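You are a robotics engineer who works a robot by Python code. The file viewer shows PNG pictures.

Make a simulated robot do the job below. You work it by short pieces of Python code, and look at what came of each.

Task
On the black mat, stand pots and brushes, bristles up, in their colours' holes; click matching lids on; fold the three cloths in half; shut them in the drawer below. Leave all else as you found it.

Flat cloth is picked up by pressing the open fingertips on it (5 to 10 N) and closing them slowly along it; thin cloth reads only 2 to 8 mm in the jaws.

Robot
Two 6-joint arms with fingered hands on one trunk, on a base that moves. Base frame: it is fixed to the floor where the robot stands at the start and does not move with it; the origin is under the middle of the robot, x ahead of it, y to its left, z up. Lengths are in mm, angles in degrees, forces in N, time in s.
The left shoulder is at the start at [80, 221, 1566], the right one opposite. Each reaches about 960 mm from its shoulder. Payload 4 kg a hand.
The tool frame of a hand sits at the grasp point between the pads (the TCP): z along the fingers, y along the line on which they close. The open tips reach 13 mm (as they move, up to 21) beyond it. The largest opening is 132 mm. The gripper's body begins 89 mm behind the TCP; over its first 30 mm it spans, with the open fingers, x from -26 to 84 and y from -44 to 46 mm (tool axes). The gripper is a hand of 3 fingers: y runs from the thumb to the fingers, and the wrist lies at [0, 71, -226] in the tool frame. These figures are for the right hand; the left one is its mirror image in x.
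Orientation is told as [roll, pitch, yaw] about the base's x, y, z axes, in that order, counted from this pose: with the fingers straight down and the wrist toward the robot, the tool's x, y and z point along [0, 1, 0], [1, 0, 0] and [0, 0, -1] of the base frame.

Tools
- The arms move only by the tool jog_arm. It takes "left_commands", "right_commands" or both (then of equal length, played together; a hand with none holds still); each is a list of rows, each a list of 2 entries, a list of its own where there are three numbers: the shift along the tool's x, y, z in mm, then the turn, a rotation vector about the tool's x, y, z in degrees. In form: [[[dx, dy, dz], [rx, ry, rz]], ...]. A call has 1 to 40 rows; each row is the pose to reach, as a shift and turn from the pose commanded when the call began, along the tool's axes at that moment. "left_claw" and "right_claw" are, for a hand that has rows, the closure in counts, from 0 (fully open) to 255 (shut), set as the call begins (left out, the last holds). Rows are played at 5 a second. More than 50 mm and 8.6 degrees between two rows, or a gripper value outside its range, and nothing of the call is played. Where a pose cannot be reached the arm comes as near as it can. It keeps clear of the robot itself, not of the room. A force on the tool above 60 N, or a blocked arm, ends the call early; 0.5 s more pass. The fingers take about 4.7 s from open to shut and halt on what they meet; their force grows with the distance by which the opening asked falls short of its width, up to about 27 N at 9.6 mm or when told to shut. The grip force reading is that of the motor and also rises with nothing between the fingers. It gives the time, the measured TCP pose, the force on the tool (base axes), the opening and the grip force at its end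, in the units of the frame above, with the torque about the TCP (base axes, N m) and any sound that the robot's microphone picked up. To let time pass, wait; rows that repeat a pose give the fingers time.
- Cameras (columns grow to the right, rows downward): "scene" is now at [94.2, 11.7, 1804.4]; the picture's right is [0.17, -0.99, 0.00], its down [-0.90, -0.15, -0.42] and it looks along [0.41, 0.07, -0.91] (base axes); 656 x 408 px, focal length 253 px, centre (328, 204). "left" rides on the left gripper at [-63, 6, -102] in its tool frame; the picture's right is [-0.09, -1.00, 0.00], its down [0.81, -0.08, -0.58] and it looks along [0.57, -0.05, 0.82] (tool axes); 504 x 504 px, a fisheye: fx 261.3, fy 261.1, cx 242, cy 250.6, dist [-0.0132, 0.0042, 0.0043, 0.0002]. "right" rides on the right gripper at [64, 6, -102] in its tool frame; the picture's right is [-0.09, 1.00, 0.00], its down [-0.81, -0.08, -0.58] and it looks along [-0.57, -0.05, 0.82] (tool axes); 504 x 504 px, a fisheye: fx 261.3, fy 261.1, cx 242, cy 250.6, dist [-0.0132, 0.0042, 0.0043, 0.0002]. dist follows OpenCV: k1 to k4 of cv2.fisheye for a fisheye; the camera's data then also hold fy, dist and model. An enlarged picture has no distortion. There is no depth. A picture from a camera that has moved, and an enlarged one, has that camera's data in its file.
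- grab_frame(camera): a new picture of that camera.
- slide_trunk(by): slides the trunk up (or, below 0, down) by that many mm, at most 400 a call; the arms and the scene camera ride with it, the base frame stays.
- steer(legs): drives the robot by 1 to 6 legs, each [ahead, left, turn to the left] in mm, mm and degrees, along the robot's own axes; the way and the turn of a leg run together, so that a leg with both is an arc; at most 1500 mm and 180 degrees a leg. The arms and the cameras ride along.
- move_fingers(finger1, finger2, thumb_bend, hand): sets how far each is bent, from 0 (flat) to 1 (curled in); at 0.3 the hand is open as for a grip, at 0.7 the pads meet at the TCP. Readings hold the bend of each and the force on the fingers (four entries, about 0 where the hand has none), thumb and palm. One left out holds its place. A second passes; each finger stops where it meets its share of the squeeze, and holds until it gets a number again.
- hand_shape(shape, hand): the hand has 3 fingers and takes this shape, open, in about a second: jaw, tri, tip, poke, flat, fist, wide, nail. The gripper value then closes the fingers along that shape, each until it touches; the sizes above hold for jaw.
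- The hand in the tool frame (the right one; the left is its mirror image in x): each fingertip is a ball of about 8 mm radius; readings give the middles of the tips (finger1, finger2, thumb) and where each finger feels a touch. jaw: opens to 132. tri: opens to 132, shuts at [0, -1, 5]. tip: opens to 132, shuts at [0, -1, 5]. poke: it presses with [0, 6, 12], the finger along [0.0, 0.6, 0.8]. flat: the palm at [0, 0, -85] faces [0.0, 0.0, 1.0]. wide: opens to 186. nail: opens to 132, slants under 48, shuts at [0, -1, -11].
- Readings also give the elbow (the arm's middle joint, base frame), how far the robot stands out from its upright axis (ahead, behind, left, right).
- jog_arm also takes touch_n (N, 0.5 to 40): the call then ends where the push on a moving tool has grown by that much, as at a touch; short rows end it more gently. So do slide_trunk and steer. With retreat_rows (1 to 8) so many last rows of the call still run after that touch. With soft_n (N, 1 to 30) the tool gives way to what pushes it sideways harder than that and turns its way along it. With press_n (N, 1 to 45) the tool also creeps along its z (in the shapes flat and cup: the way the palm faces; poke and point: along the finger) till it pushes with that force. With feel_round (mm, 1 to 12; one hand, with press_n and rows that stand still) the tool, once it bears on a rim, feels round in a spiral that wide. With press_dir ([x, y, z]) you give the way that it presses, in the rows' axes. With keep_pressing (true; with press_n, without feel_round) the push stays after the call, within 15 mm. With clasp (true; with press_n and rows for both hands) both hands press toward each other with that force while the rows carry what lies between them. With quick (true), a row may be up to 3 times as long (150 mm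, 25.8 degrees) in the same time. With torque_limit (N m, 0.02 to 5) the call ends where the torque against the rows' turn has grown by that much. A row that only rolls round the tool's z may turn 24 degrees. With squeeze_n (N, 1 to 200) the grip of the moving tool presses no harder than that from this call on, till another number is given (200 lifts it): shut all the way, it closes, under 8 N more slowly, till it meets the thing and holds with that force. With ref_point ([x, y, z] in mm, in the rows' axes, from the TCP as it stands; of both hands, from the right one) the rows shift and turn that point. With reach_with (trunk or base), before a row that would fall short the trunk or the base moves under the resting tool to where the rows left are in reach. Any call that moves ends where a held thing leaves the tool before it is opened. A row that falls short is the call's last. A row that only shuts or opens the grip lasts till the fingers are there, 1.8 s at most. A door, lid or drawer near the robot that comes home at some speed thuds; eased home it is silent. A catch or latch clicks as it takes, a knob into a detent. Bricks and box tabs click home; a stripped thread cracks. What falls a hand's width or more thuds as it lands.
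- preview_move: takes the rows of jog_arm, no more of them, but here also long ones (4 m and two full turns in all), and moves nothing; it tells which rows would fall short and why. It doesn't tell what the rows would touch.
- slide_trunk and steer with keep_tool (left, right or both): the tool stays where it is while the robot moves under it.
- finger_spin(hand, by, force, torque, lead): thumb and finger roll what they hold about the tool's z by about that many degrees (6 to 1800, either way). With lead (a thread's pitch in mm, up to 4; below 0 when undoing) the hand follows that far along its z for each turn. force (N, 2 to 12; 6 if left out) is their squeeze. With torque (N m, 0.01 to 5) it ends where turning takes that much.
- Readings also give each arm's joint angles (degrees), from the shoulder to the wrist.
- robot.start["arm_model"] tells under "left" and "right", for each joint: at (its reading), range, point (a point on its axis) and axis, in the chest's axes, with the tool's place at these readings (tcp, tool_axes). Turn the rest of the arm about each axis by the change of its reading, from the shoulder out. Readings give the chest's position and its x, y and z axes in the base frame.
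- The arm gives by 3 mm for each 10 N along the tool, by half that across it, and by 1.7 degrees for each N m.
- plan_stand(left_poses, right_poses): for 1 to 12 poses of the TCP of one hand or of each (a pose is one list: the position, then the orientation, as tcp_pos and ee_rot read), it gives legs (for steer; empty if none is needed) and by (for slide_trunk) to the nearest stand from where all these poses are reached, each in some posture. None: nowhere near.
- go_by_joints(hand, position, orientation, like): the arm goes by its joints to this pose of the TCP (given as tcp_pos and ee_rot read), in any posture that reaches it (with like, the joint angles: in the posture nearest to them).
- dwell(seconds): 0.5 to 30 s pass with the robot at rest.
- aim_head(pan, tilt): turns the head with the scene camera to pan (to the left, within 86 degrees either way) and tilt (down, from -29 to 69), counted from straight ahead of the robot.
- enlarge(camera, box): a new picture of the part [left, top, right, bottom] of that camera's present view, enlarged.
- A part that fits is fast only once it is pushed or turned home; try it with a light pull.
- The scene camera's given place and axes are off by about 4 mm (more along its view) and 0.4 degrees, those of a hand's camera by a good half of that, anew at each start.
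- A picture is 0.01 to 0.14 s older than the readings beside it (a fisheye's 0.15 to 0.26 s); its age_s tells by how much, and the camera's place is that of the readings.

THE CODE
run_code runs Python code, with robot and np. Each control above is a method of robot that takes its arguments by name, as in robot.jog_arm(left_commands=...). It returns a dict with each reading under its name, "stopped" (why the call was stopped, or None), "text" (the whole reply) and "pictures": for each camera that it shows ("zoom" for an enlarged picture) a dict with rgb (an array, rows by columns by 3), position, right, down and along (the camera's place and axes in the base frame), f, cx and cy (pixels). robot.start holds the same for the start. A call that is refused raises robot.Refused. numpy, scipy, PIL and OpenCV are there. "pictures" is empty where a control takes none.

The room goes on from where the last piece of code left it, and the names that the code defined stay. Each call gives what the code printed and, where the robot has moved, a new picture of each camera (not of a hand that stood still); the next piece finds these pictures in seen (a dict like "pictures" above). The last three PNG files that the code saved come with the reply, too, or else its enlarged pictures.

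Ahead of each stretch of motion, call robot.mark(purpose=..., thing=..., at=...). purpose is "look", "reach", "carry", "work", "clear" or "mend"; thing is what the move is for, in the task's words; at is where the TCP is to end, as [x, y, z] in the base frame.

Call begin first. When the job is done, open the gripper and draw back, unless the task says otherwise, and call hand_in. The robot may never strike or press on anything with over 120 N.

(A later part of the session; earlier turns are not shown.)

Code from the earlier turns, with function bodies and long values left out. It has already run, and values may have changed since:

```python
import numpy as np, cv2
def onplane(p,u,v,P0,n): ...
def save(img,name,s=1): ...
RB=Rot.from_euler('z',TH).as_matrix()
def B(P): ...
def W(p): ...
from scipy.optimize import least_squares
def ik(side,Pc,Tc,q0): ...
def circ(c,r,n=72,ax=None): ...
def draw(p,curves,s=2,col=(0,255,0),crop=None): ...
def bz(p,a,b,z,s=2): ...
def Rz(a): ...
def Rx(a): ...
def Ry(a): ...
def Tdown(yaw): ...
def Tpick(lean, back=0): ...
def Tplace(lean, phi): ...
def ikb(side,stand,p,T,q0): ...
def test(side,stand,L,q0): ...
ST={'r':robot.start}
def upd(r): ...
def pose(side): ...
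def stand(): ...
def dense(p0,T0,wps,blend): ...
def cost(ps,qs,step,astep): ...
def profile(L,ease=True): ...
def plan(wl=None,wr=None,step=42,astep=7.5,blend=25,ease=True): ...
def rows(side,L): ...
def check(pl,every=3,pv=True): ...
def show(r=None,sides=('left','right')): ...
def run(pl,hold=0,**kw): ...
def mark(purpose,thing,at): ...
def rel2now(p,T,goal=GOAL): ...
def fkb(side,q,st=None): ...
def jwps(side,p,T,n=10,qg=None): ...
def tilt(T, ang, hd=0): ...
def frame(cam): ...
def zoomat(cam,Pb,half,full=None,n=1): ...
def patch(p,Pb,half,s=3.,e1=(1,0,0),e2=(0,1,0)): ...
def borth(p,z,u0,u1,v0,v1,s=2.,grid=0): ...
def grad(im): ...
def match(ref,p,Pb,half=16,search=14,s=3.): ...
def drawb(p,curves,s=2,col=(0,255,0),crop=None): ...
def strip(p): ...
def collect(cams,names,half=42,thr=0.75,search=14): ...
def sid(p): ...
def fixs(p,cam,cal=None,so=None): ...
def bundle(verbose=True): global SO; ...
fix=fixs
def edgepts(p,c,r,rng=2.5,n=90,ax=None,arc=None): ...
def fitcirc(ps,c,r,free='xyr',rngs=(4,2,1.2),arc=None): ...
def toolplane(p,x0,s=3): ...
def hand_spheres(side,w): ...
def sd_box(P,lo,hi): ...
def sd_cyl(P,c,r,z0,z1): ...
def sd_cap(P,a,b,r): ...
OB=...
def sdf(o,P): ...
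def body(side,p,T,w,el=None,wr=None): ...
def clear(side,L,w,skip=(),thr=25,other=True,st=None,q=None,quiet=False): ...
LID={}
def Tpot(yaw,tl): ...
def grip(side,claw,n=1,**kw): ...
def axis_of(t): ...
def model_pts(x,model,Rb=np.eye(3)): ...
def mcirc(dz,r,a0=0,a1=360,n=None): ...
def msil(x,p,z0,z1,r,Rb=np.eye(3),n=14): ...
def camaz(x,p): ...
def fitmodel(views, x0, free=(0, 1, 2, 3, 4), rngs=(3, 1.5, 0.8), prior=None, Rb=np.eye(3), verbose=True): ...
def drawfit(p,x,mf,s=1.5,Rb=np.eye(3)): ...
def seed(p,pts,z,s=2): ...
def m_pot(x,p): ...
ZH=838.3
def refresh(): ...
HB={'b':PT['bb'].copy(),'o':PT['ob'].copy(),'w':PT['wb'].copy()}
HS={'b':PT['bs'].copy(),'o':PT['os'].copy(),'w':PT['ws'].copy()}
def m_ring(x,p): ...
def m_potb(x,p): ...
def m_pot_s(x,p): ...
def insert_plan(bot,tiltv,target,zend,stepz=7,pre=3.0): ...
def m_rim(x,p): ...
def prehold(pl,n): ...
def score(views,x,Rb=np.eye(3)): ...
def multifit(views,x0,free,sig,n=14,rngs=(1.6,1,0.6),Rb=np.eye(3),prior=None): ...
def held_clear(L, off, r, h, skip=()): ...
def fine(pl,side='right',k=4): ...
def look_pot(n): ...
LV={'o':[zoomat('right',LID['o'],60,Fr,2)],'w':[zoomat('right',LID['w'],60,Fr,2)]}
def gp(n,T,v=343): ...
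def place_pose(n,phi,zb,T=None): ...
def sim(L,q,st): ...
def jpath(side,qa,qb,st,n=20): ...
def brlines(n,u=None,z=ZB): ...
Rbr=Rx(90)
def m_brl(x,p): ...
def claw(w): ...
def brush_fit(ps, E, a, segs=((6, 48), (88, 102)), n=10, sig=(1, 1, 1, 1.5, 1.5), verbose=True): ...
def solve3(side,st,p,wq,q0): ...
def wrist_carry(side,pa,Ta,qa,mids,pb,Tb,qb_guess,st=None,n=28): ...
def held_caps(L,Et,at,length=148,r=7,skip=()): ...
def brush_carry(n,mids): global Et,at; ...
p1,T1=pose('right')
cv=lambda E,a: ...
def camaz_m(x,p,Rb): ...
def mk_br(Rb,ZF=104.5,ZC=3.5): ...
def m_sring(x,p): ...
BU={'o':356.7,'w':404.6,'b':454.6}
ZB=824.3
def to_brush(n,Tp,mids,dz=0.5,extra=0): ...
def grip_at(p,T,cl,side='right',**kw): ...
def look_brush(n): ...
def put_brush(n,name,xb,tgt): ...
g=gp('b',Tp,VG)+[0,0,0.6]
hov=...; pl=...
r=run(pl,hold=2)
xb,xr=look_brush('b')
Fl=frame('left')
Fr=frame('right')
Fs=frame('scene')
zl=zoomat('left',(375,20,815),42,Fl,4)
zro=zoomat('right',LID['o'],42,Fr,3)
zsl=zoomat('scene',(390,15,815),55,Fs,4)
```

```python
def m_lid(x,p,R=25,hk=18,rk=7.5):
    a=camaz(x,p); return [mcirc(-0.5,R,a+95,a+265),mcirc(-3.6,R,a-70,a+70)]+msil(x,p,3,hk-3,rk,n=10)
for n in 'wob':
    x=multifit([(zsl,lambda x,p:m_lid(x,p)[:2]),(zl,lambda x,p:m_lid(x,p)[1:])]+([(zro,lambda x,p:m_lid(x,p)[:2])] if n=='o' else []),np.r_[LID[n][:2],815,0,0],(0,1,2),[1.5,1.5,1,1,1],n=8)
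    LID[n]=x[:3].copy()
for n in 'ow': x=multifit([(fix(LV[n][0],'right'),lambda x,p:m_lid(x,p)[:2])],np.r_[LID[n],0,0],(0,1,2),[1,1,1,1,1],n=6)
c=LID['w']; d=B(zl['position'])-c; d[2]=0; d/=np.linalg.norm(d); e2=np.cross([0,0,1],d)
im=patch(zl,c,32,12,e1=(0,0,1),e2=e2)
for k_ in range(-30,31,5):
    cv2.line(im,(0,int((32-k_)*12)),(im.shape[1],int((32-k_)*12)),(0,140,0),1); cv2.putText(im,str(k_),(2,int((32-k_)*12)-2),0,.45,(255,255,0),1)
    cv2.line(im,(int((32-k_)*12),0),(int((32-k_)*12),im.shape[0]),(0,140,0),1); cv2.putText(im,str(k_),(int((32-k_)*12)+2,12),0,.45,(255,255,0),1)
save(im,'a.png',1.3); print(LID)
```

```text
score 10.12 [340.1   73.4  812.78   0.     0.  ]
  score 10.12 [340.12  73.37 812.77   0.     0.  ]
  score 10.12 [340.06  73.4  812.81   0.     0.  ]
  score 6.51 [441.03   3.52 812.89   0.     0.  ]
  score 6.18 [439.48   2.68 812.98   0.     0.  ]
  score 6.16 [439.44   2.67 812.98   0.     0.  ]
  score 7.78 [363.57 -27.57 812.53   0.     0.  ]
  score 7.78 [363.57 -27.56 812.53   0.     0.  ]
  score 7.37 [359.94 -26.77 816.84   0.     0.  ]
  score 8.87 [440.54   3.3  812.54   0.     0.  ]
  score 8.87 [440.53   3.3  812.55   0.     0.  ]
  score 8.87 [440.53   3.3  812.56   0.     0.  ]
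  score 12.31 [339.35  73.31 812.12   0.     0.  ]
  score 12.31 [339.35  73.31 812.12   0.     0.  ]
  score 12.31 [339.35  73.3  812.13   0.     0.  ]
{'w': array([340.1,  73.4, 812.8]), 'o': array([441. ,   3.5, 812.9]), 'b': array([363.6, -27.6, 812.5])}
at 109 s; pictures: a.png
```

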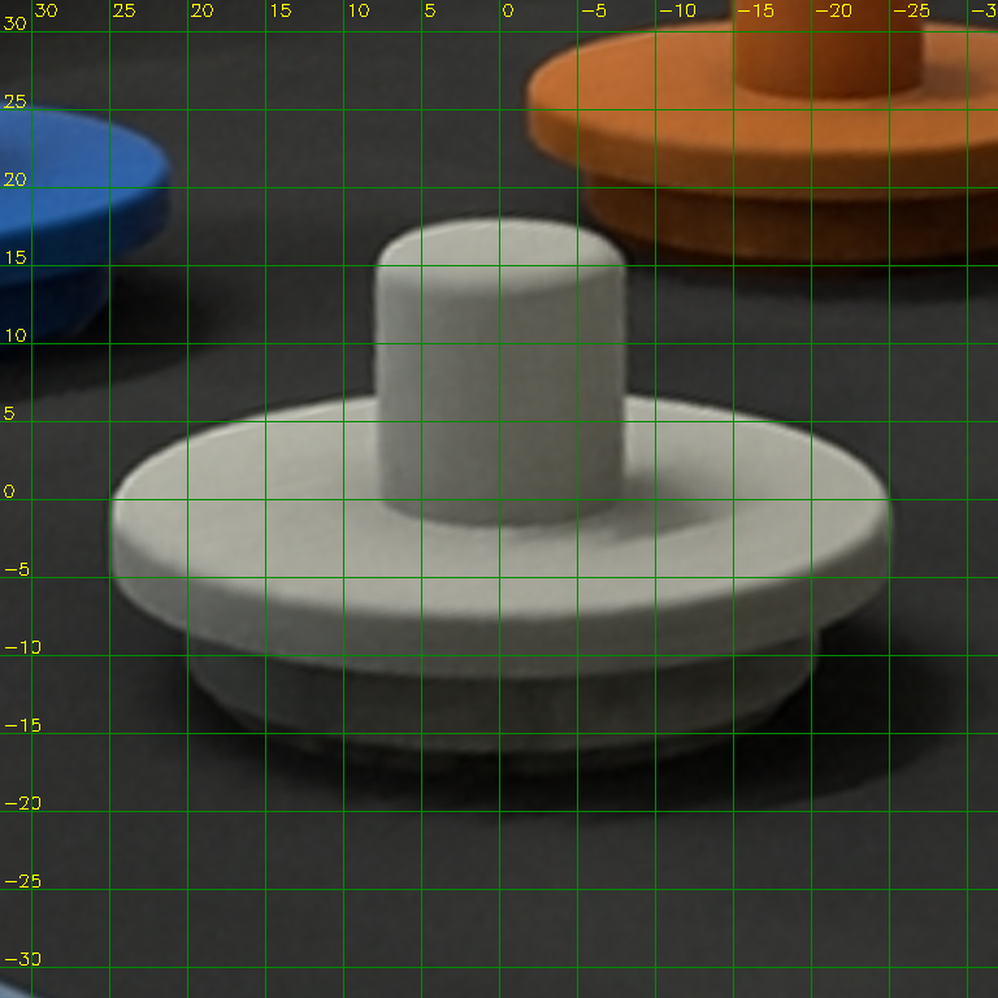

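```python
ZM=800.4
LID={'w':np.array([339.7,73.3,812.6]),'o':np.array([440.6,3.4,812.6]),'b':np.array([363.4,-27.6,812.6])}
for n in LID: OB['lid'+n]=('cyl',LID[n].copy(),25,799,812.6); OB['knob'+n]=('cyl',LID[n].copy(),8,799,828.6)
for n in 'owb': OB['br'+n]=OB['br'+n][:3]+(11,)
qg=np.array([-10,35,0,80,-30,-90,-125])
for zc in (1217,1290):
  st=(*stand()[:3],zc); print('trunk',zc)
  for yaw in (130,145):
    T=Tdown(yaw); print(' yaw',yaw)
    clear('right',[(LID[n]+[0,0,z],T) for n in 'wb' for z in (13.5,70)],36,st=st,q=qg,other=False,skip=['lid'+n for n in 'wb']+['knob'+n for n in 'wb']+['mat'])
    clear('right',[(LID['o']+d,T) for d in ([0,0,13.5],[-8,0,40],[-40,0,80])],36,st=st,q=qg,other=False,skip=['lido','knobo','mat'])
    clear('right',[(np.r_[HB[n][:2],z],T) for n in 'bow' for z in (887,925)],30,st=st,q=qg,other=False,skip=['pot'+n for n in 'bow'],thr=40)
```

```text
trunk 1217
 yaw 130
 right n=4 ikerr=0.0 qmin=[ -29.   32.   82.  -42. -109. -129.] qmax=[ -18.   39.   90.  -37.  -99. -116.] dq=10 {}
 right n=3 ikerr=0.0 qmin=[ -20.   43.   62.  -38. -103. -125.] qmax=[ -19.   46.   79.  -37.  -91. -117.] dq=12 {'rail': (12.7, 'wrist', 1)}
 right n=6 ikerr=0.0 qmin=[  -2.   35.   89.  -31. -103. -155.] qmax=[  16.   40.   95.  -21.  -91. -141.] dq=9 {'brw': (28.1, 'fing', 4), 'bro': (29.1, 'fing', 2), 'brb': (29.5, 'fing', 0), 'holder': (35.5, 'tip', 0)}
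 yaw 145
 right n=4 ikerr=0.0 qmin=[ -28.   30.   86.  -36. -103. -141.] qmax=[ -17.   36.   94.  -31.  -93. -128.] dq=11 {}
 right n=3 ikerr=0.0 qmin=[ -19.   41.   68.  -32.  -97. -137.] qmax=[ -18.   43.   83.  -31.  -85. -131.] dq=11 {'rail': (23.5, 'wrist', 1)}
 right n=6 ikerr=0.0 qmin=[  -0.   33.   91.  -22.  -99. -167.] qmax=[  18.   39.   98.  -11.  -88. -153.] dq=9 {'brw': (15.9, 'fing', 4), 'bro': (16.7, 'fing', 2), 'brb': (17.3, 'fing', 0), 'holder': (35.5, 'tip', 0)}
trunk 1290
 yaw 130
 right n=4 ikerr=0.0 qmin=[ -29.   29.   75.  -40. -102. -123.] qmax=[ -18.   34.   85.  -37.  -91. -109.] dq=11 {}
 right n=3 ikerr=0.0 qmin=[ -20.   39.   53.  -37.  -95. -119.] qmax=[ -19.   44.   74.  -37.  -82. -111.] dq=14 {'rail': (12.7, 'wrist', 1)}
 right n=6 ikerr=0.0 qmin=[  -2.   29.   84.  -31.  -95. -151.] qmax=[  16.   35.   92.  -21.  -82. -136.] dq=9 {'brw': (28.1, 'fing', 4), 'bro': (29.1, 'fing', 2), 'brb': (29.5, 'fing', 0), 'holder': (35.5, 'tip', 0)}
 yaw 145
 right n=4 ikerr=0.0 qmin=[ -28.   26.   79.  -35.  -95. -136.] qmax=[ -17.   31.   89.  -31.  -84. -122.] dq=11 {}
 right n=3 ikerr=0.0 qmin=[ -19.   36.   59.  -32.  -89. -132.] qmax=[ -18.   41.   79.  -32.  -76. -125.] dq=13 {'rail': (23.5, 'wrist', 1)}
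 right n=6 ikerr=0.0 qmin=[  -0.   28.   86.  -22.  -91. -165.] qmax=[  18.   34.   95.  -11.  -79. -150.] dq=9 {'brw': (15.9, 'fing', 4), 'bro': (16.7, 'fing', 2), 'brb': (17.3, 'fing', 0), 'holder': (35.5, 'tip', 0)}
at 109 s; pictures: none, as the robot has not moved
```

```python
TL=Tdown(143); TLP=Tdown(130)
g=LID['w']+[0,0,14.3]
p0,T0=pose('right'); pa=p0-T0[:,2]*42+[0,0,26]
wp=[(p0-T0[:,2]*12+[0,0,4],T0),(pa,T0)]+wrist_carry('right',pa,T0,np.array(ST['r']['right_joint angles']),[(392,-130,935),(385,-40,935),(355,50,905)],g+[0,0,42],TL,[-28,32,0,85,-36,-100,-135])+[(g+[0,0,18],TL),(g,TL)]
pl=plan(wr=wp,blend=10,step=42,astep=7.6); L=pl['right']; pl={'right':L[:-1]+[((L[-2][0]+2*L[-1][0])/3,L[-1][1]),L[-1]]}
clear('right',pl['right'],32); check(pl,2)
```

```text
right n=26 ikerr=0.0 qmin=[ -32.   -2.   86. -128. -101. -134.] qmax=[  10.   34.  115.  -36.   57. -122.] dq=14 {'lidw': (1.3, 'tip', 25), 'potb': (7.4, 'fing', 0), 'knobw': (8.0, 'tip', 24), 'brb': (9.4, 'tip', 0), 'mat': (10.9, 'tip', 25), 'poto': (22.0, 'fing', 0)}
right 26 rows
  0 p=[ 422.2 -179.9  891.7] e= 0.0 dq=   4 q=[  10.2    6.6  108.2 -127.7   56.8 -126.6] el=[-122.3 -162.5  849.5] wr=[ 199.  -218.7  959.3]
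  2 p=[ 397.1 -159.9  922.7] e= 0.0 dq=   8 q=[   7.9    1.9  114.8 -123.9   49.4 -122.7] el=[-151.8 -155.3  844.1] wr=[ 167.6 -198.2  964.7]
  4 p=[ 393.3 -133.   930.4] e= 0.0 dq=   8 q=[   2.5   -1.   113.9 -114.6   33.1 -123.4] el=[-170.4 -149.8  842. ] wr=[ 159.  -162.7  941.1]
  6 p=[ 390.1 -104.5  934.4] e= 0.0 dq=   8 q=[  -4.6   -2.1  112.6 -105.1   16.4 -124. ] el=[-178.  -146.5  841.4] wr=[ 154.2 -117.7  926.7]
  8 p=[387.7 -75.3 934.9] e= 0.0 dq=  14 q=[ -12.6   -1.4  111.5  -86.3   -0.4 -133.9] el=[-174.  -142.2  841.7] wr=[151.6 -67.6 924.7]
 10 p=[383.8 -46.9 932.8] e= 0.0 dq=   8 q=[ -20.     0.8  111.1  -85.5  -16.9 -125.9] el=[-161.4 -133.6  843.2] wr=[149.1 -18.3 936.5]
 12 p=[377.8 -20.2 927.7] e= 0.0 dq=   8 q=[ -26.     4.3  111.2  -76.5  -32.9 -126.5] el=[-143.2 -119.5  846.5] wr=[148.   24.7 959.9]
 14 p=[370.2   4.4 920.2] e= 0.0 dq=   8 q=[ -30.     8.7  111.2  -67.6  -48.3 -127.2] el=[-120.5 -100.9  852.8] wr=[151.3  58.2 991.6]
 16 p=[362.2  27.5 911.4] e= 0.0 dq=   7 q=[ -31.9   14.3  110.3  -59.   -63.3 -127.8] el=[-92.6 -79.7 863.7] wr=[ 163.4   81.7 1027.4]
 18 p=[354.   47.3 898.9] e= 0.0 dq=   7 q=[ -31.8   20.5  107.1  -50.9  -77.5 -128.5] el=[-60.6 -59.8 880. ] wr=[ 187.9   96.3 1059.8]
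 20 p=[346.5  62.8 884.9] e= 0.0 dq=   6 q=[ -30.4   27.4  100.7  -43.5  -90.4 -129. ] el=[-25.1 -43.4 902.3] wr=[ 226.2  106.1 1083.8]
 22 p=[340.4  72.2 870.6] e= 0.0 dq=   6 q=[ -28.5   34.5   90.1  -37.5 -100.9 -129.5] el=[ 11.1 -31.3 930.4] wr=[ 276.3  114.7 1094.2]
 24 p=[339.7  73.3 832.4] e= 0.0 dq=   1 q=[ -28.3   33.    86.2  -36.2  -98.2 -126.6] el=[  4.9 -35.8 924. ] wr=[ 283.2  115.8 1058.1]
 25 p=[339.7  73.3 826.9] e= 0.0 dq=   1 q=[ -28.3   32.6   85.7  -36.2  -97.6 -126.2] el=[  3.4 -36.7 922.6] wr=[ 283.2  115.8 1052.5]
every row is in reach
right fingertips at the last pose, as now bent (base frame): [[830.0, 344.0, 820.0], [840.0, 366.0, 821.0], [875.0, 337.0, 822.0]]
at 109 s; pictures: scene
```

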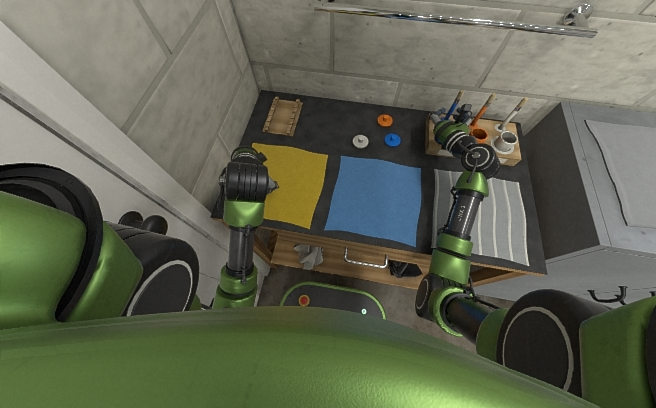

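```python
def best_plan(wp,side='right',**kw):
    best=None
    for sc in (1,0.97,0.94,0.91):
        pl=plan(**{'wr' if side=='right' else 'wl':wp},blend=10,step=42*sc,astep=7.7*sc); q=np.array(ST['r'][side+'_joint angles']); m=99
        for p,T in pl[side]: q,e,_,_=ikb(side,stand(),p,T,q); m=min(m,abs(q[5]))
        if best is None or m>best[0]: best=(m,pl)
        if m>2.5: break
    print('min|J6|',best[0]); return best[1]
wp[-1]=(g+[0,0,3],TL)
pl=best_plan(wp); L=pl['right']; pl={'right':L[:-1]+[((L[-2][0]+2*L[-1][0])/3,L[-1][1]),L[-1]]}
t=robot.preview_move(right_commands=rows('right',pl['right']))['text']; print(t[:100])
if t.startswith('every'):
    mark('reach','white lid',g); r=run(pl,hold=1,right_claw=claw(30))
    Fr=frame('right'); zk=zoomat('right',LID['w']+[0,0,5],75,Fr,2); save(drawb(zk,[circ(LID['w'],25),circ(LID['w']+[0,0,16],7.5)],2),'a.png'); print(pose('right')[0]-g)
```

```text
min|J6| 2.783594478996032
every row is in reach
right fingertips at the last pose, as now bent (base frame): [[830.0, 344.0, 8
t 115.6 stopped None stand [-280.3   73.6    0.3 1217.3]
 right: p=[339.2  73.3 829. ] rpy=[  0.    0.  143.2] F=[-0.1  0.1  0.5] M=[-0.01  0.    0.  ] w=28.1 gf=0.0 ff=[0.0, 0.0, 0.1, 0.0, 0.0, 0.0] q=[ -28.2   32.3   87.2  -36.2  -98.1 -126.8]
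  | right joints allow a turn about the tool's z of: [30.0, -50.0]
  | stops so far: 1
[-0.5 -0.   2.1]
at 116 s; pictures: scene, right, a.png
```

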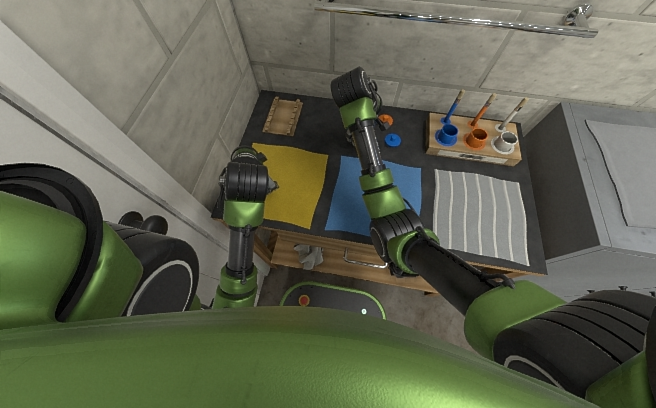

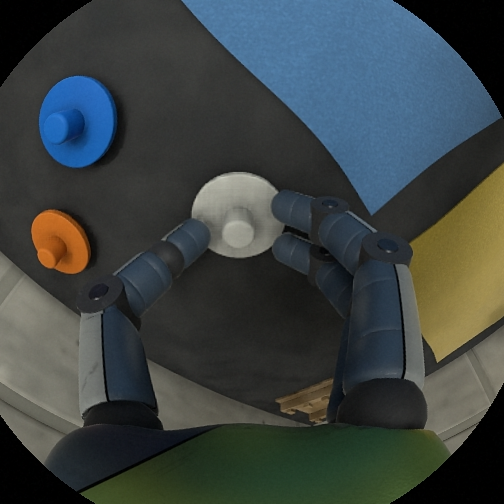

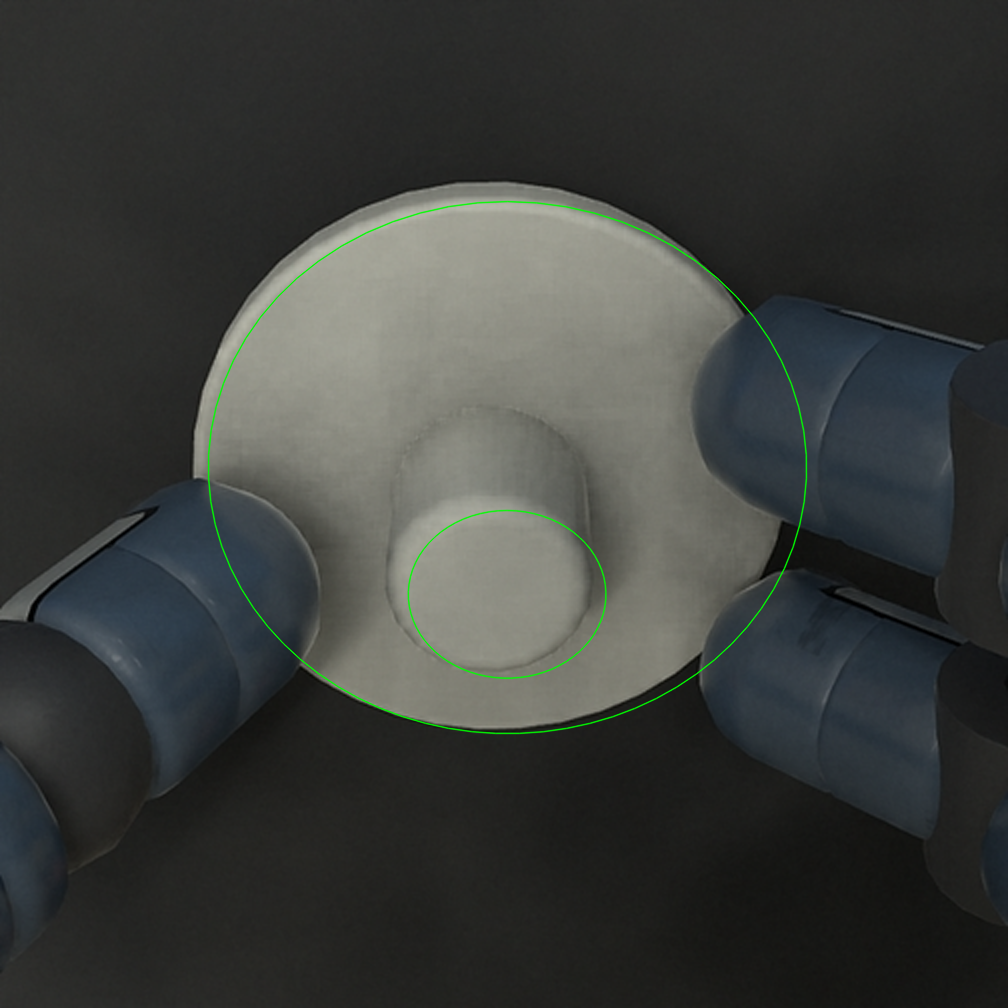

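```python
def m_lidh(x,p):
    a=camaz(x,p); return [mcirc(-3.7,25,a-55,a+45),mcirc(-0.4,25,a+150,a+215),mcirc(15.5,7.8,a+110,a+250)]
x=multifit([(zk,m_lidh)],np.r_[LID['w']+[1,-1.2,0],0,0],(0,1),[1,1,1,1,1],n=6)
p0,T0=pose('right'); g=np.r_[x[:2],826.2]-T0[:,1]*2.5
r=grip_at(g,T0,255,squeeze_n=12); print(r['right_fingertips'])
Fr=frame('right'); zk=zoomat('right',LID['w']+[0,0,5],75,Fr,2)
x2=multifit([(zk,m_lidh)],x,(0,1,2),[1,1,1,1,1],n=6); save(drawfit(zk,x2,m_lidh,2),'a.png')
p0,T0=pose('right'); print('in tool',T0.T@(x2[:3]-p0))
```

```text
score 7.3 [340.51  72.18 812.6    0.     0.  ]
  score 7.3 [340.51  72.18 812.6    0.     0.  ]
  score 7.3 [340.51  72.19 812.6    0.     0.  ]
t 117.2 stopped None stand [-280.4   73.6    0.3 1217.2]
 right: p=[342.6  70.7 826.5] rpy=[  0.    0.  143.2] F=[-0.1  0.   0.7] M=[ 0.05 -0.02 -0.01] w=6.9 gf=12.1 ff=[4.7, 6.4, 0.1, 0.1, 11.6, 0.0] q=[ -27.8   32.4   86.5  -35.9  -97.5 -126.8]
  | right_touch: [[5.7, 7.8, 5.7], [-6.5, 9.1, 5.5], [-1.5, -4.3, 4.1]]
  | right joints allow a turn about the tool's z of: [30.0, -50.0]
  | stops so far: 1
[[11.9, 9.6, 4.2], [-12.2, 11.9, 5.0], [0.2, -9.5, 3.0]]
  score 7.01 [340.45  74.13 811.9    0.     0.  ]
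  score 7.0 [340.45  74.14 811.88   0.     0.  ]
  score 7.0 [340.45  74.14 811.88   0.     0.  ]
in tool [-1.5  3.8 14.6]
at 117 s; pictures: scene, right, a.png
```

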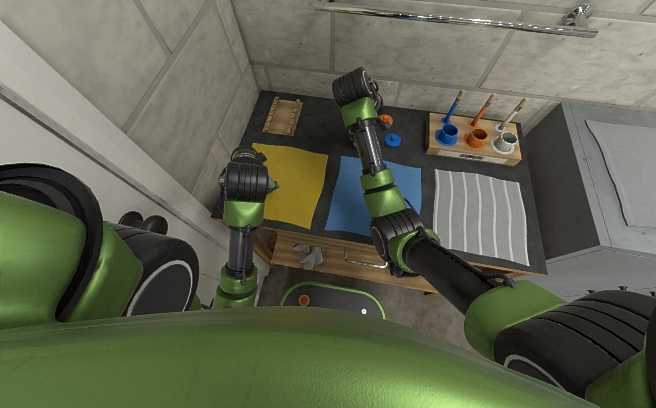

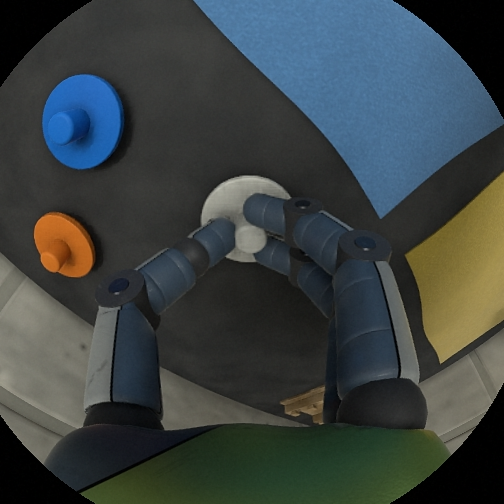

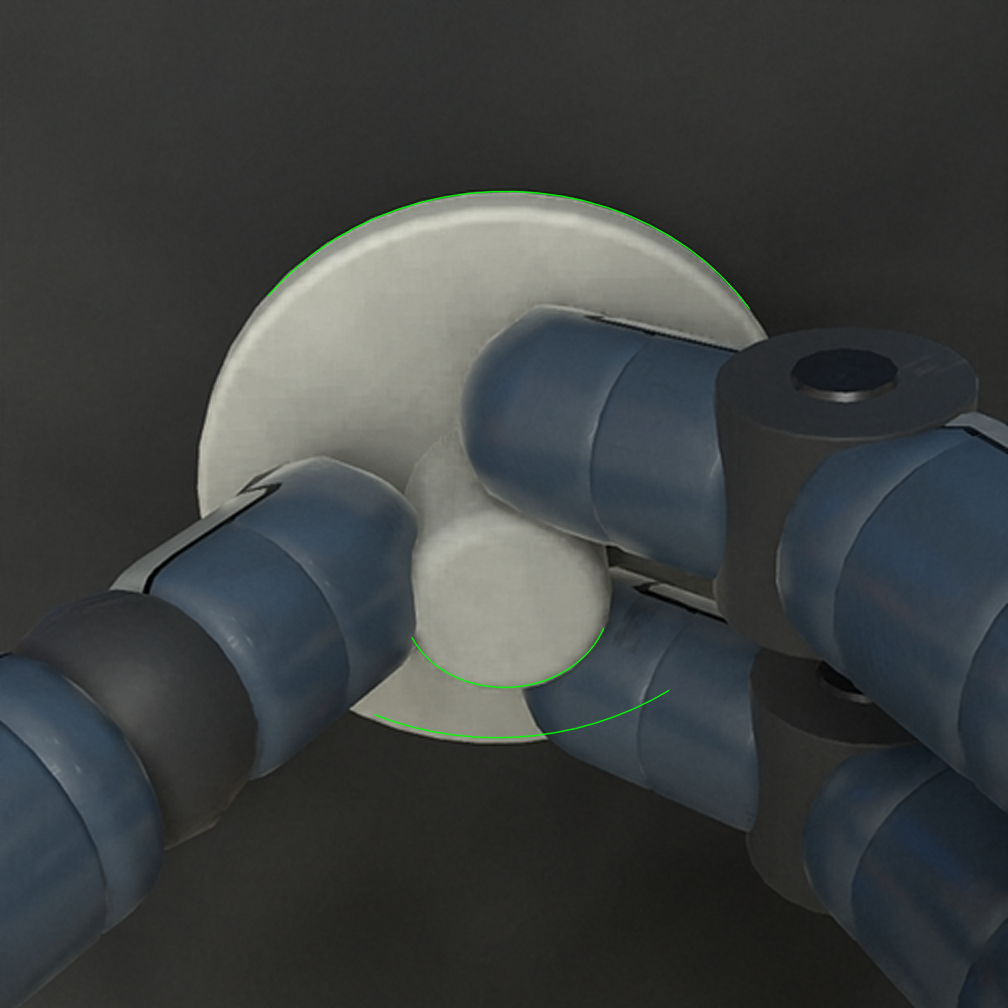

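```python
for n in 'ob':
    zz=zoomat('right',LID[n],55,Fr,2); x=multifit([(zz,lambda x,p:m_lid(x,p)[:2])],np.r_[LID[n],0,0],(0,1),[1,1,1,1,1],n=5); print(n,x[:3]-LID[n])
RIM={'w':np.array([378.8,-354.7,870.2]),'o':np.array([378.7,-269.8,870.2]),'b':np.array([378.8,-184.8,870.2])}
def lid_carry(n,first,mids):
    global Lt
    p0,T0=pose('right'); hov=RIM[n]+[0,0,18.5]-TLP@Lt
    pl=plan(wr=[(p0+first,T0)]+[(m,TLP) for m in mids]+[(hov+[-2,6,14],TLP),(hov,TLP)],blend=16,step=44)
    clear('right',fine(pl,k=2),10,skip=['lid'+n,'knob'+n,'mat']); held_clear(fine(pl),Lt+[0,0,12.3],25,12,skip=['lid'+n,'knob'+n,'mat'])
    return pl,hov
def look_lid(n):
    Fr=frame('right'); p1,T1=pose('right'); c=p1+T1@Lt; zk=zoomat('right',c-[0,0,8],80,Fr,3)
    Fs=frame('scene'); zs_=zoomat('scene',c,55,Fs,3)
    return zk,zs_,c
Lt=np.array([-1.3,3.6,14.0])
pl,hov=lid_carry('w',[0,-4,50],[(358,-110,920),(366,-300,922)])
mark('carry','white lid',hov); r=run(pl,hold=2)
zk,zs_,c=look_lid('w')
cvs=[circ(c,25),circ(c-[0,0,4],25),circ(RIM['w'],24),circ(np.r_[HB['w'][:2],ZH],34)]
save(drawb(zk,cvs,2),'a.png'); save(drawb(zs_,cvs,2),'b.png')
```

```text
score 6.97 [441.73   3.53 812.6    0.     0.  ]
  score 6.97 [441.73   3.52 812.6    0.     0.  ]
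  score 6.97 [441.73   3.52 812.6    0.     0.  ]
o [1.1 0.1 0. ]
  score 8.07 [363.68 -27.28 812.6    0.     0.  ]
  score 8.07 [363.69 -27.28 812.6    0.     0.  ]
  score 8.07 [363.68 -27.28 812.6    0.     0.  ]
b [0.3 0.3 0. ]
 right n=26 ikerr=0.0 qmin=[ -28.   33.   87.  -36. -107. -154.] qmax=[  17.   39.   99.  -21.  -93. -128.] dq=2 {'potw': (19.2, 'tip', 25), 'brw': (22.3, 'fing', 22)}
 held {'potw': (5.9, 51)}
t 121.0 stopped None stand [-280.    72.2    0.3 1217.4]
 right: p=[ 379.3 -358.4  902.8] rpy=[ -0.1   0.1 130. ] F=[ 0.3 -0.1  0. ] M=[0.02 0.05 0.01] w=5.0 gf=11.8 ff=[9.2, 12.1, 0.0, 0.0, 8.5, 0.0] q=[  16.7   38.4   89.9  -20.8  -92.9 -154.1]
  | right_touch: [[5.9, 6.1, 3.0], [-7.5, 11.9, 4.5], [0.2, -2.2, 4.4]]
  | right joints allow a turn about the tool's z of: [50.0, -20.0]
  | stops so far: 1
at 121 s; pictures: scene, right, a.png, b.png
```

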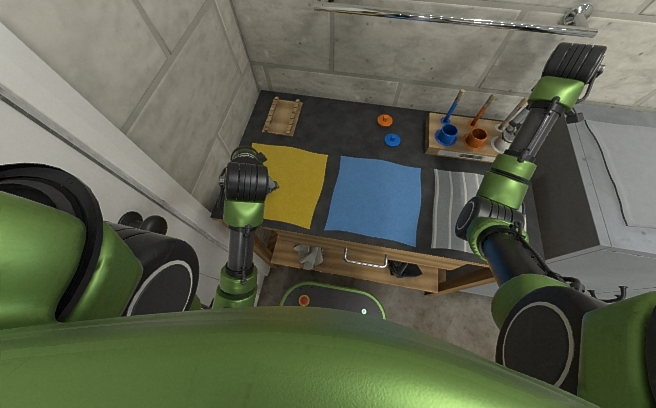

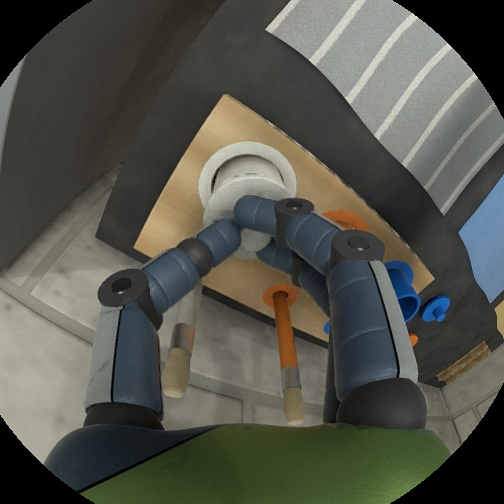

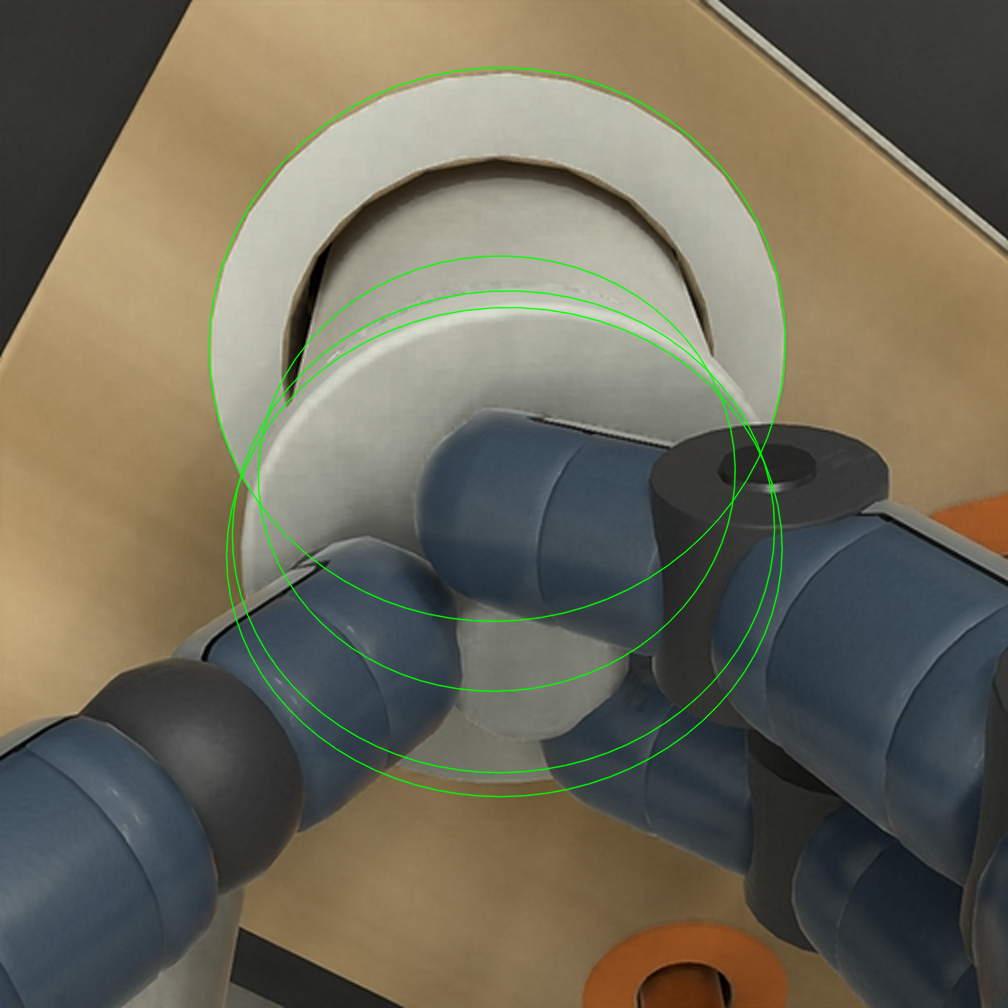

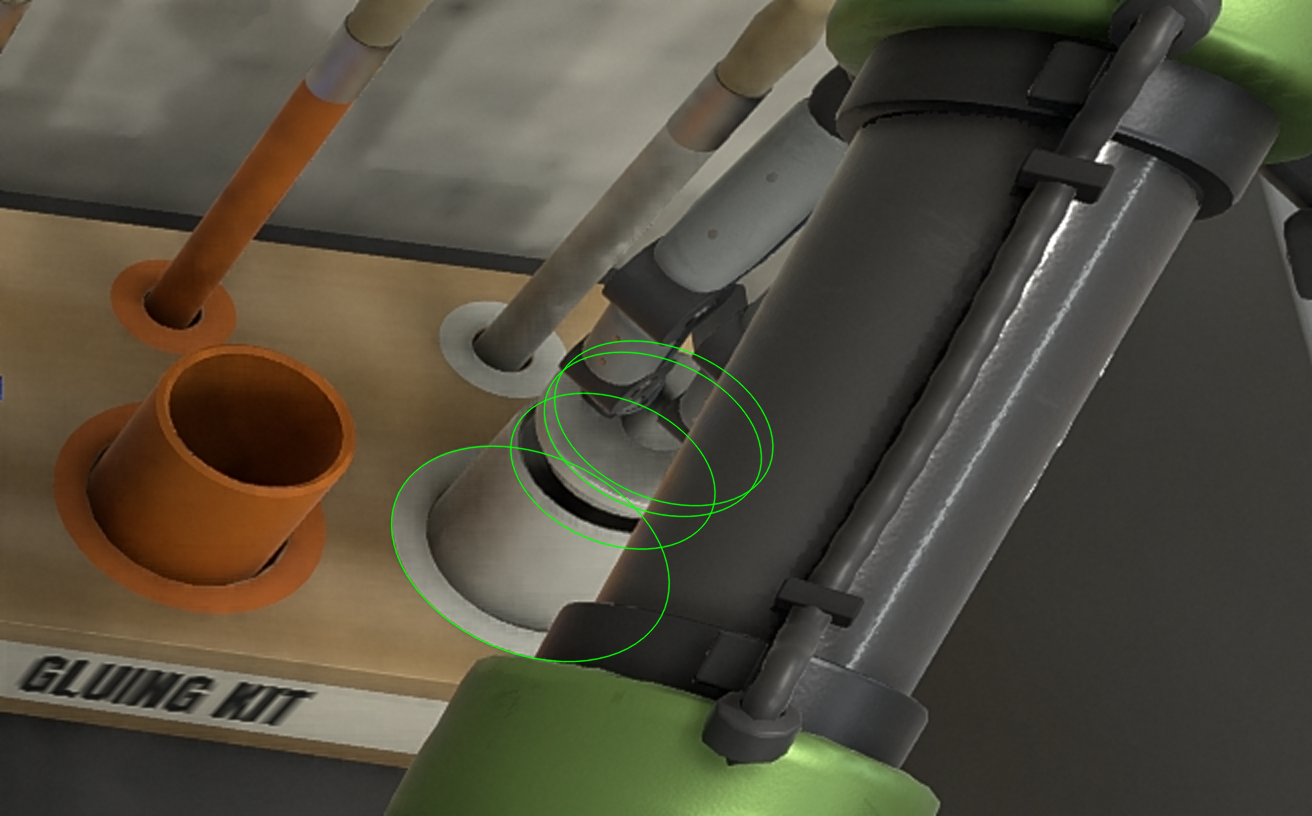

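```python
def m_lid2(x,p):
    a=camaz(x,p); return [mcirc(-3.7,25,a-100,a+40),mcirc(-0.4,25,a+178,a+205),mcirc(15.5,7.8,a+135,a+235)]
def m_lid2s(x,p):
    a=camaz(x,p); return [mcirc(-3.7,25,a-85,a+20)]
x=multifit([(zk,m_lid2)],np.r_[c+T1[:,1]*0+[-1,1.2,-1],0,0],(0,1,2,3,4),[1,1,1,2,2],n=20,prior=[4,4,3,8,8])
save(np.hstack([cv2.resize(zk['rgb'],None,fx=1.7,fy=1.7,interpolation=cv2.INTER_CUBIC),drawfit(zk,x,m_lid2,1.7)]),'a.png')
im=drawb(zs_,[P for P,N in model_pts(x,[mcirc(-3.7,25),mcirc(-0.4,25)])],4,crop=(230,150,360,290)); im0=cv2.resize(zs_['rgb'],None,fx=4,fy=4,interpolation=cv2.INTER_CUBIC)[600:1160,920:1440]
save(np.hstack([im0,im]),'b.png',1.5)
```

```text
score 4.54 [ 379.67 -352.02  883.13   -2.04   -1.06]
  score 4.54 [ 379.9  -349.97  882.77    7.17   -0.97]
  score 4.53 [ 379.63 -352.04  883.2    -1.94   -1.09]
at 121 s; pictures: a.png, b.png
```

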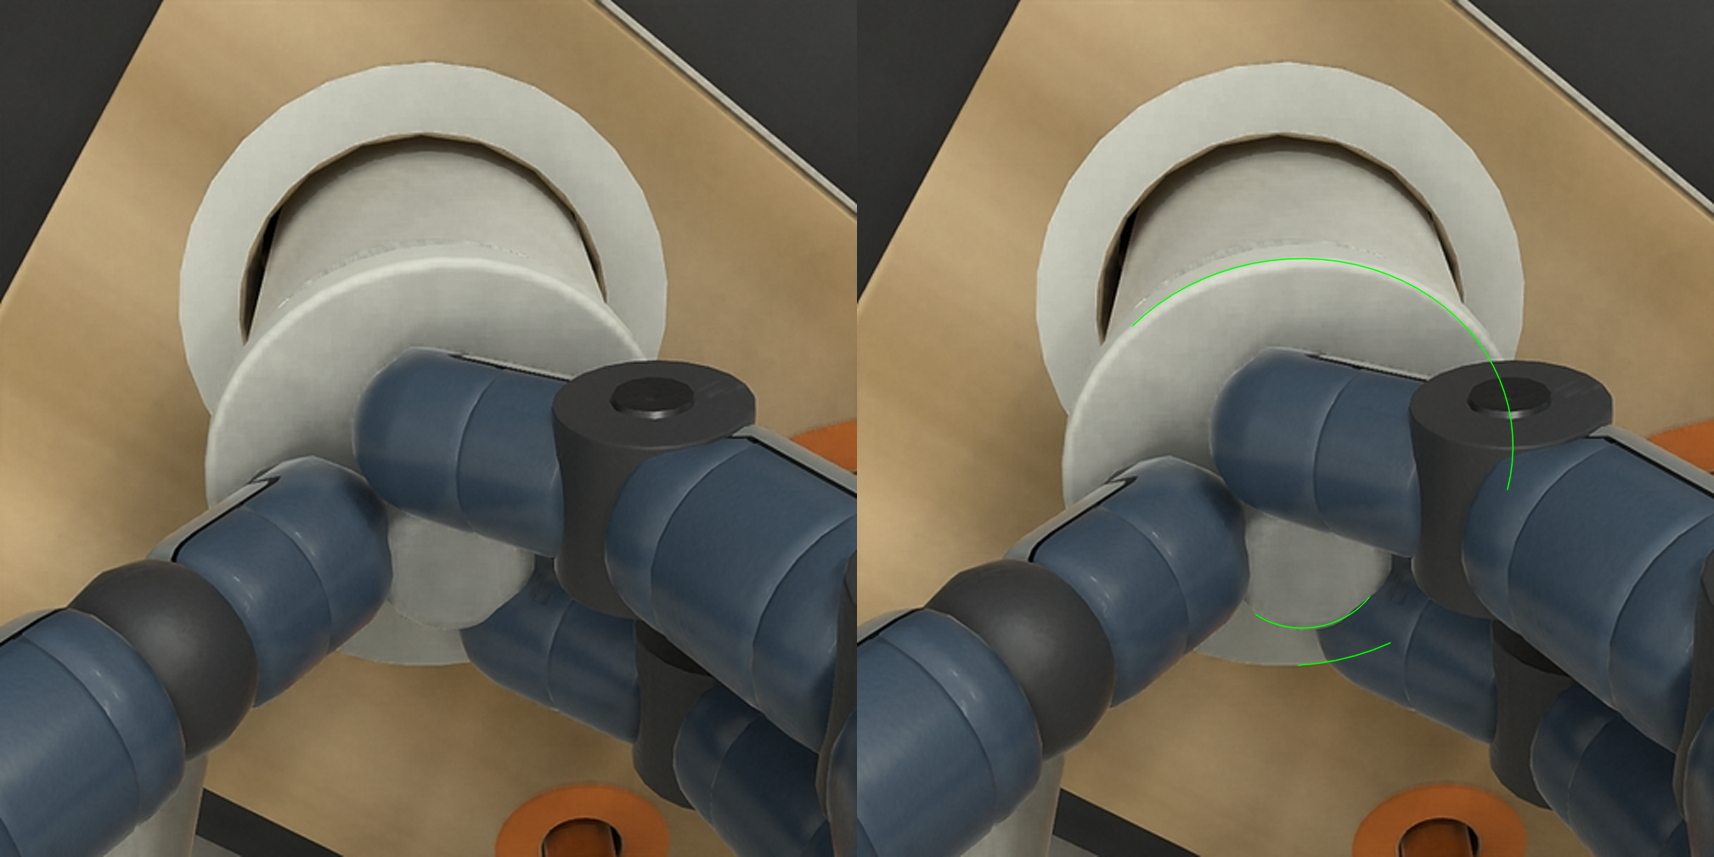

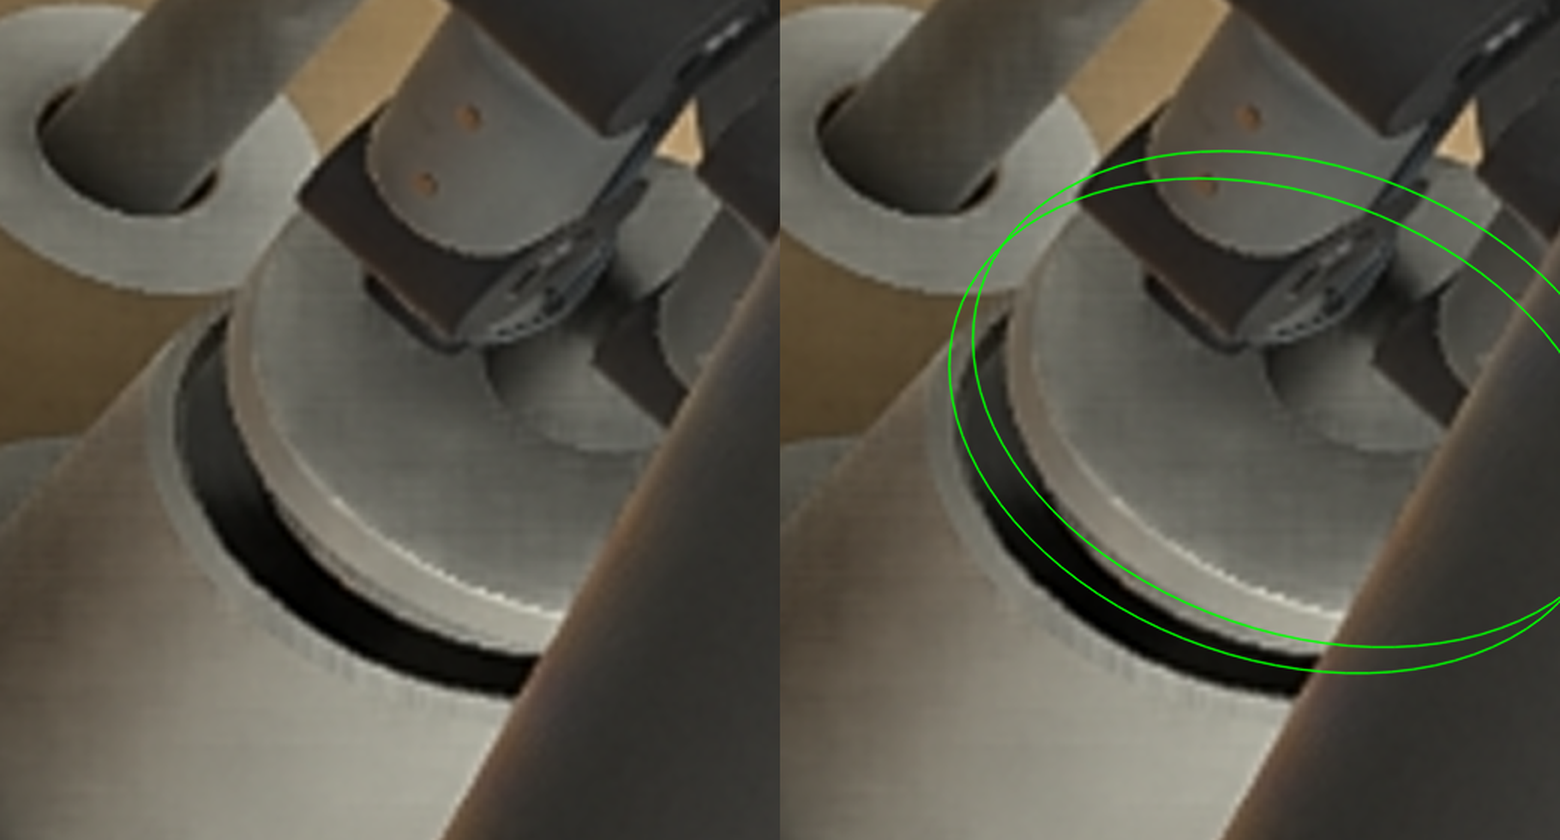

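```python
def ptfit(items,x0,free=(0,1,2,3,4)):
    # items: (picture, dz, r, points in picture px)
    x0=np.array(x0,float); free=list(free)
    def res(y):
        x=x0.copy(); x[free]=y; R=axis_of(x[3:5]); n=R[:,2]; o=[]
        for p,dz,r_,pts in items:
            c=x[:3]+n*dz
            for a,b in pts:
                X=B(onplane(p,a,b,W(c),RB@n)); o.append(np.linalg.norm(X-c)-r_)
        return np.array(o)
    s=least_squares(res,x0[free],loss='soft_l1',f_scale=.3); x=x0.copy(); x[free]=s.x; print(np.array2string(x,precision=2),'res',np.round(s.fun,1)); return x
H=lambda L:[(a/1.7,b/1.7) for a,b in L]; S_=lambda L:[(230+a/6,150+b/6) for a,b in L]
ih=[(zk,-.4,24.8,H([(430,259),(540,279),(600,308),(640,349),(250,343),(345,657),(400,665),(460,661)])),(zk,-2,25,H([(206,470)])),(zk,15.5,7.8,H([(400,609),(445,628),(500,608),(531,565)])),(zk,-3.8,25,H([(430,241),(285,303)]))]
isn=[(zs_,-.4,24.7,S_([(560,613),(450,577),(340,505),(265,400),(248,330)])),(zs_,-3.8,25,S_([(430,622),(310,548),(245,430),(228,345)])),(zs_,0,8,S_([(487,370),(540,430),(620,450)]))]
xh=ptfit(ih,np.r_[c,0,0]); xa=ptfit(ih+isn,np.r_[c,0,0])
xrim=ptfit([(zs_,0,21.2,S_([(520,695),(400,668),(290,595),(200,490),(175,400)]))],np.r_[RIM['w'],0,0],(0,1))
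xr=multifit([(zk,m_ring)],np.r_[HB['w'][:2],ZH,0,0],(0,1),[1,1,1,1,1],n=3)
xpot=multifit([(zk,lambda x,p: msil(x,p,-28,-14,24,n=12))],np.r_[RIM['w'],0,0],(1,),[1,1,1,1,1],n=3)
print('pred',c)
save(drawb(zk,[P for P,N in model_pts(xa,[mcirc(-3.8,25),mcirc(-0.4,24.8),mcirc(15.5,7.8)])],1.7),'a.png')
```

```text
[ 377.52 -353.83  886.83   -3.3    -2.71] res [-0.2 -0.5  0.1  0.4  0.4  0.5  0.  -0.3 -0.1 -0.2  0.3 -0.2 -0.1  0.2 -0.3]
[ 377.31 -354.09  887.79   -3.95   -1.47] res [-0.  -0.3  0.2  0.4  0.4  0.5  0.1 -0.2 -0.4 -0.7 -0.3 -0.6 -0.1  0.3 -0.3 -0.9 -0.6 -0.1  0.3  0.7  0.5  1.1 -0.2  0.2 -0.1 -0.9 -1. ]
[ 381.58 -354.89  870.2     0.      0.  ] res [ 0.3  0.1 -0.9 -0.1  1.1]
  score 8.82 [ 379.19 -353.65  838.3     0.      0.  ]
  score 8.82 [ 379.2  -353.66  838.3     0.      0.  ]
  score 8.82 [ 379.2  -353.66  838.3     0.      0.  ]
  score 10.04 [ 378.8 -354.   870.2    0.     0. ]
  score 10.04 [ 378.8 -354.   870.2    0.     0. ]
  score 8.8 [ 378.8  -354.43  870.2     0.      0.  ]
pred [ 378.  -354.8  888.8]
at 121 s; pictures: a.png
```

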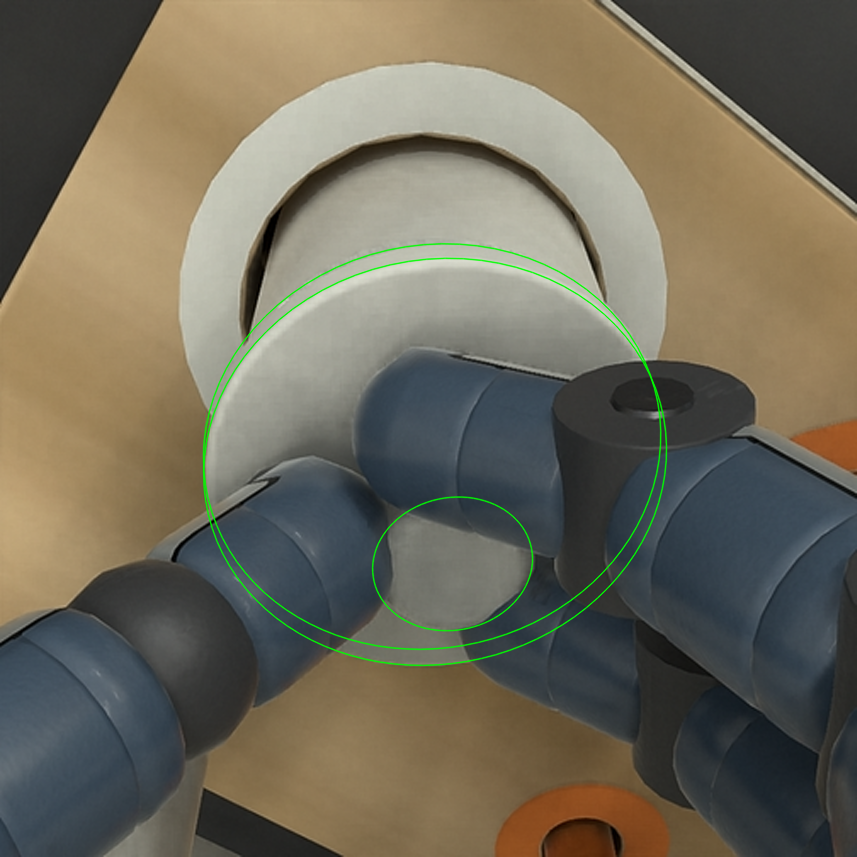

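```python
p0,T0=pose('right'); d=np.array([379.0-378.0,-353.7+354.6,0])
L=[(p0+d*.8+[0,0,-1.5],T0)]+[(p0+d+[0,0,-z],T0) for z in (4,7,10,12.5,15,17)]
mark('carry','white lid',L[-1][0]); r=run({'right':L},touch_n=5)
Fr=frame('right'); zk=zoomat('right',RIM['w'],80,Fr,3); save(drawb(zk,[circ(RIM['w']+[0,0,4],25)],1.7),'a.png')
```

```text
t 123.0 stopped stopped in row 7 (right hand): the force on the tool changed by as much as was asked; the commanded pose now lies on the row's line, as far along as the tool got stand [-280.1   72.2    0.3 1217.3]
 right: p=[ 380.1 -357.5  891.5] rpy=[ -0.1   0.1 130. ] F=[ 0.5 -0.7  1.8] M=[0.06 0.12 0.  ] w=4.6 gf=12.1 ff=[10.2, 13.4, 0.0, 0.0, 9.9, 0.0] q=[  16.6   37.6   89.3  -20.9  -91.7 -153.5]
  | right_touch: [[5.6, 6.3, 3.5], [-7.3, 10.2, 5.2], [0.1, -2.2, 2.6]]
  | right joints allow a turn about the tool's z of: [60.0, -20.0]
  | stops so far: 1
  | stopped in row 7 (right hand): the force on the tool changed by as much as was asked; the commanded pose now lies on the row's line, as far along as the tool got
at 123 s; pictures: scene, right, a.png
```

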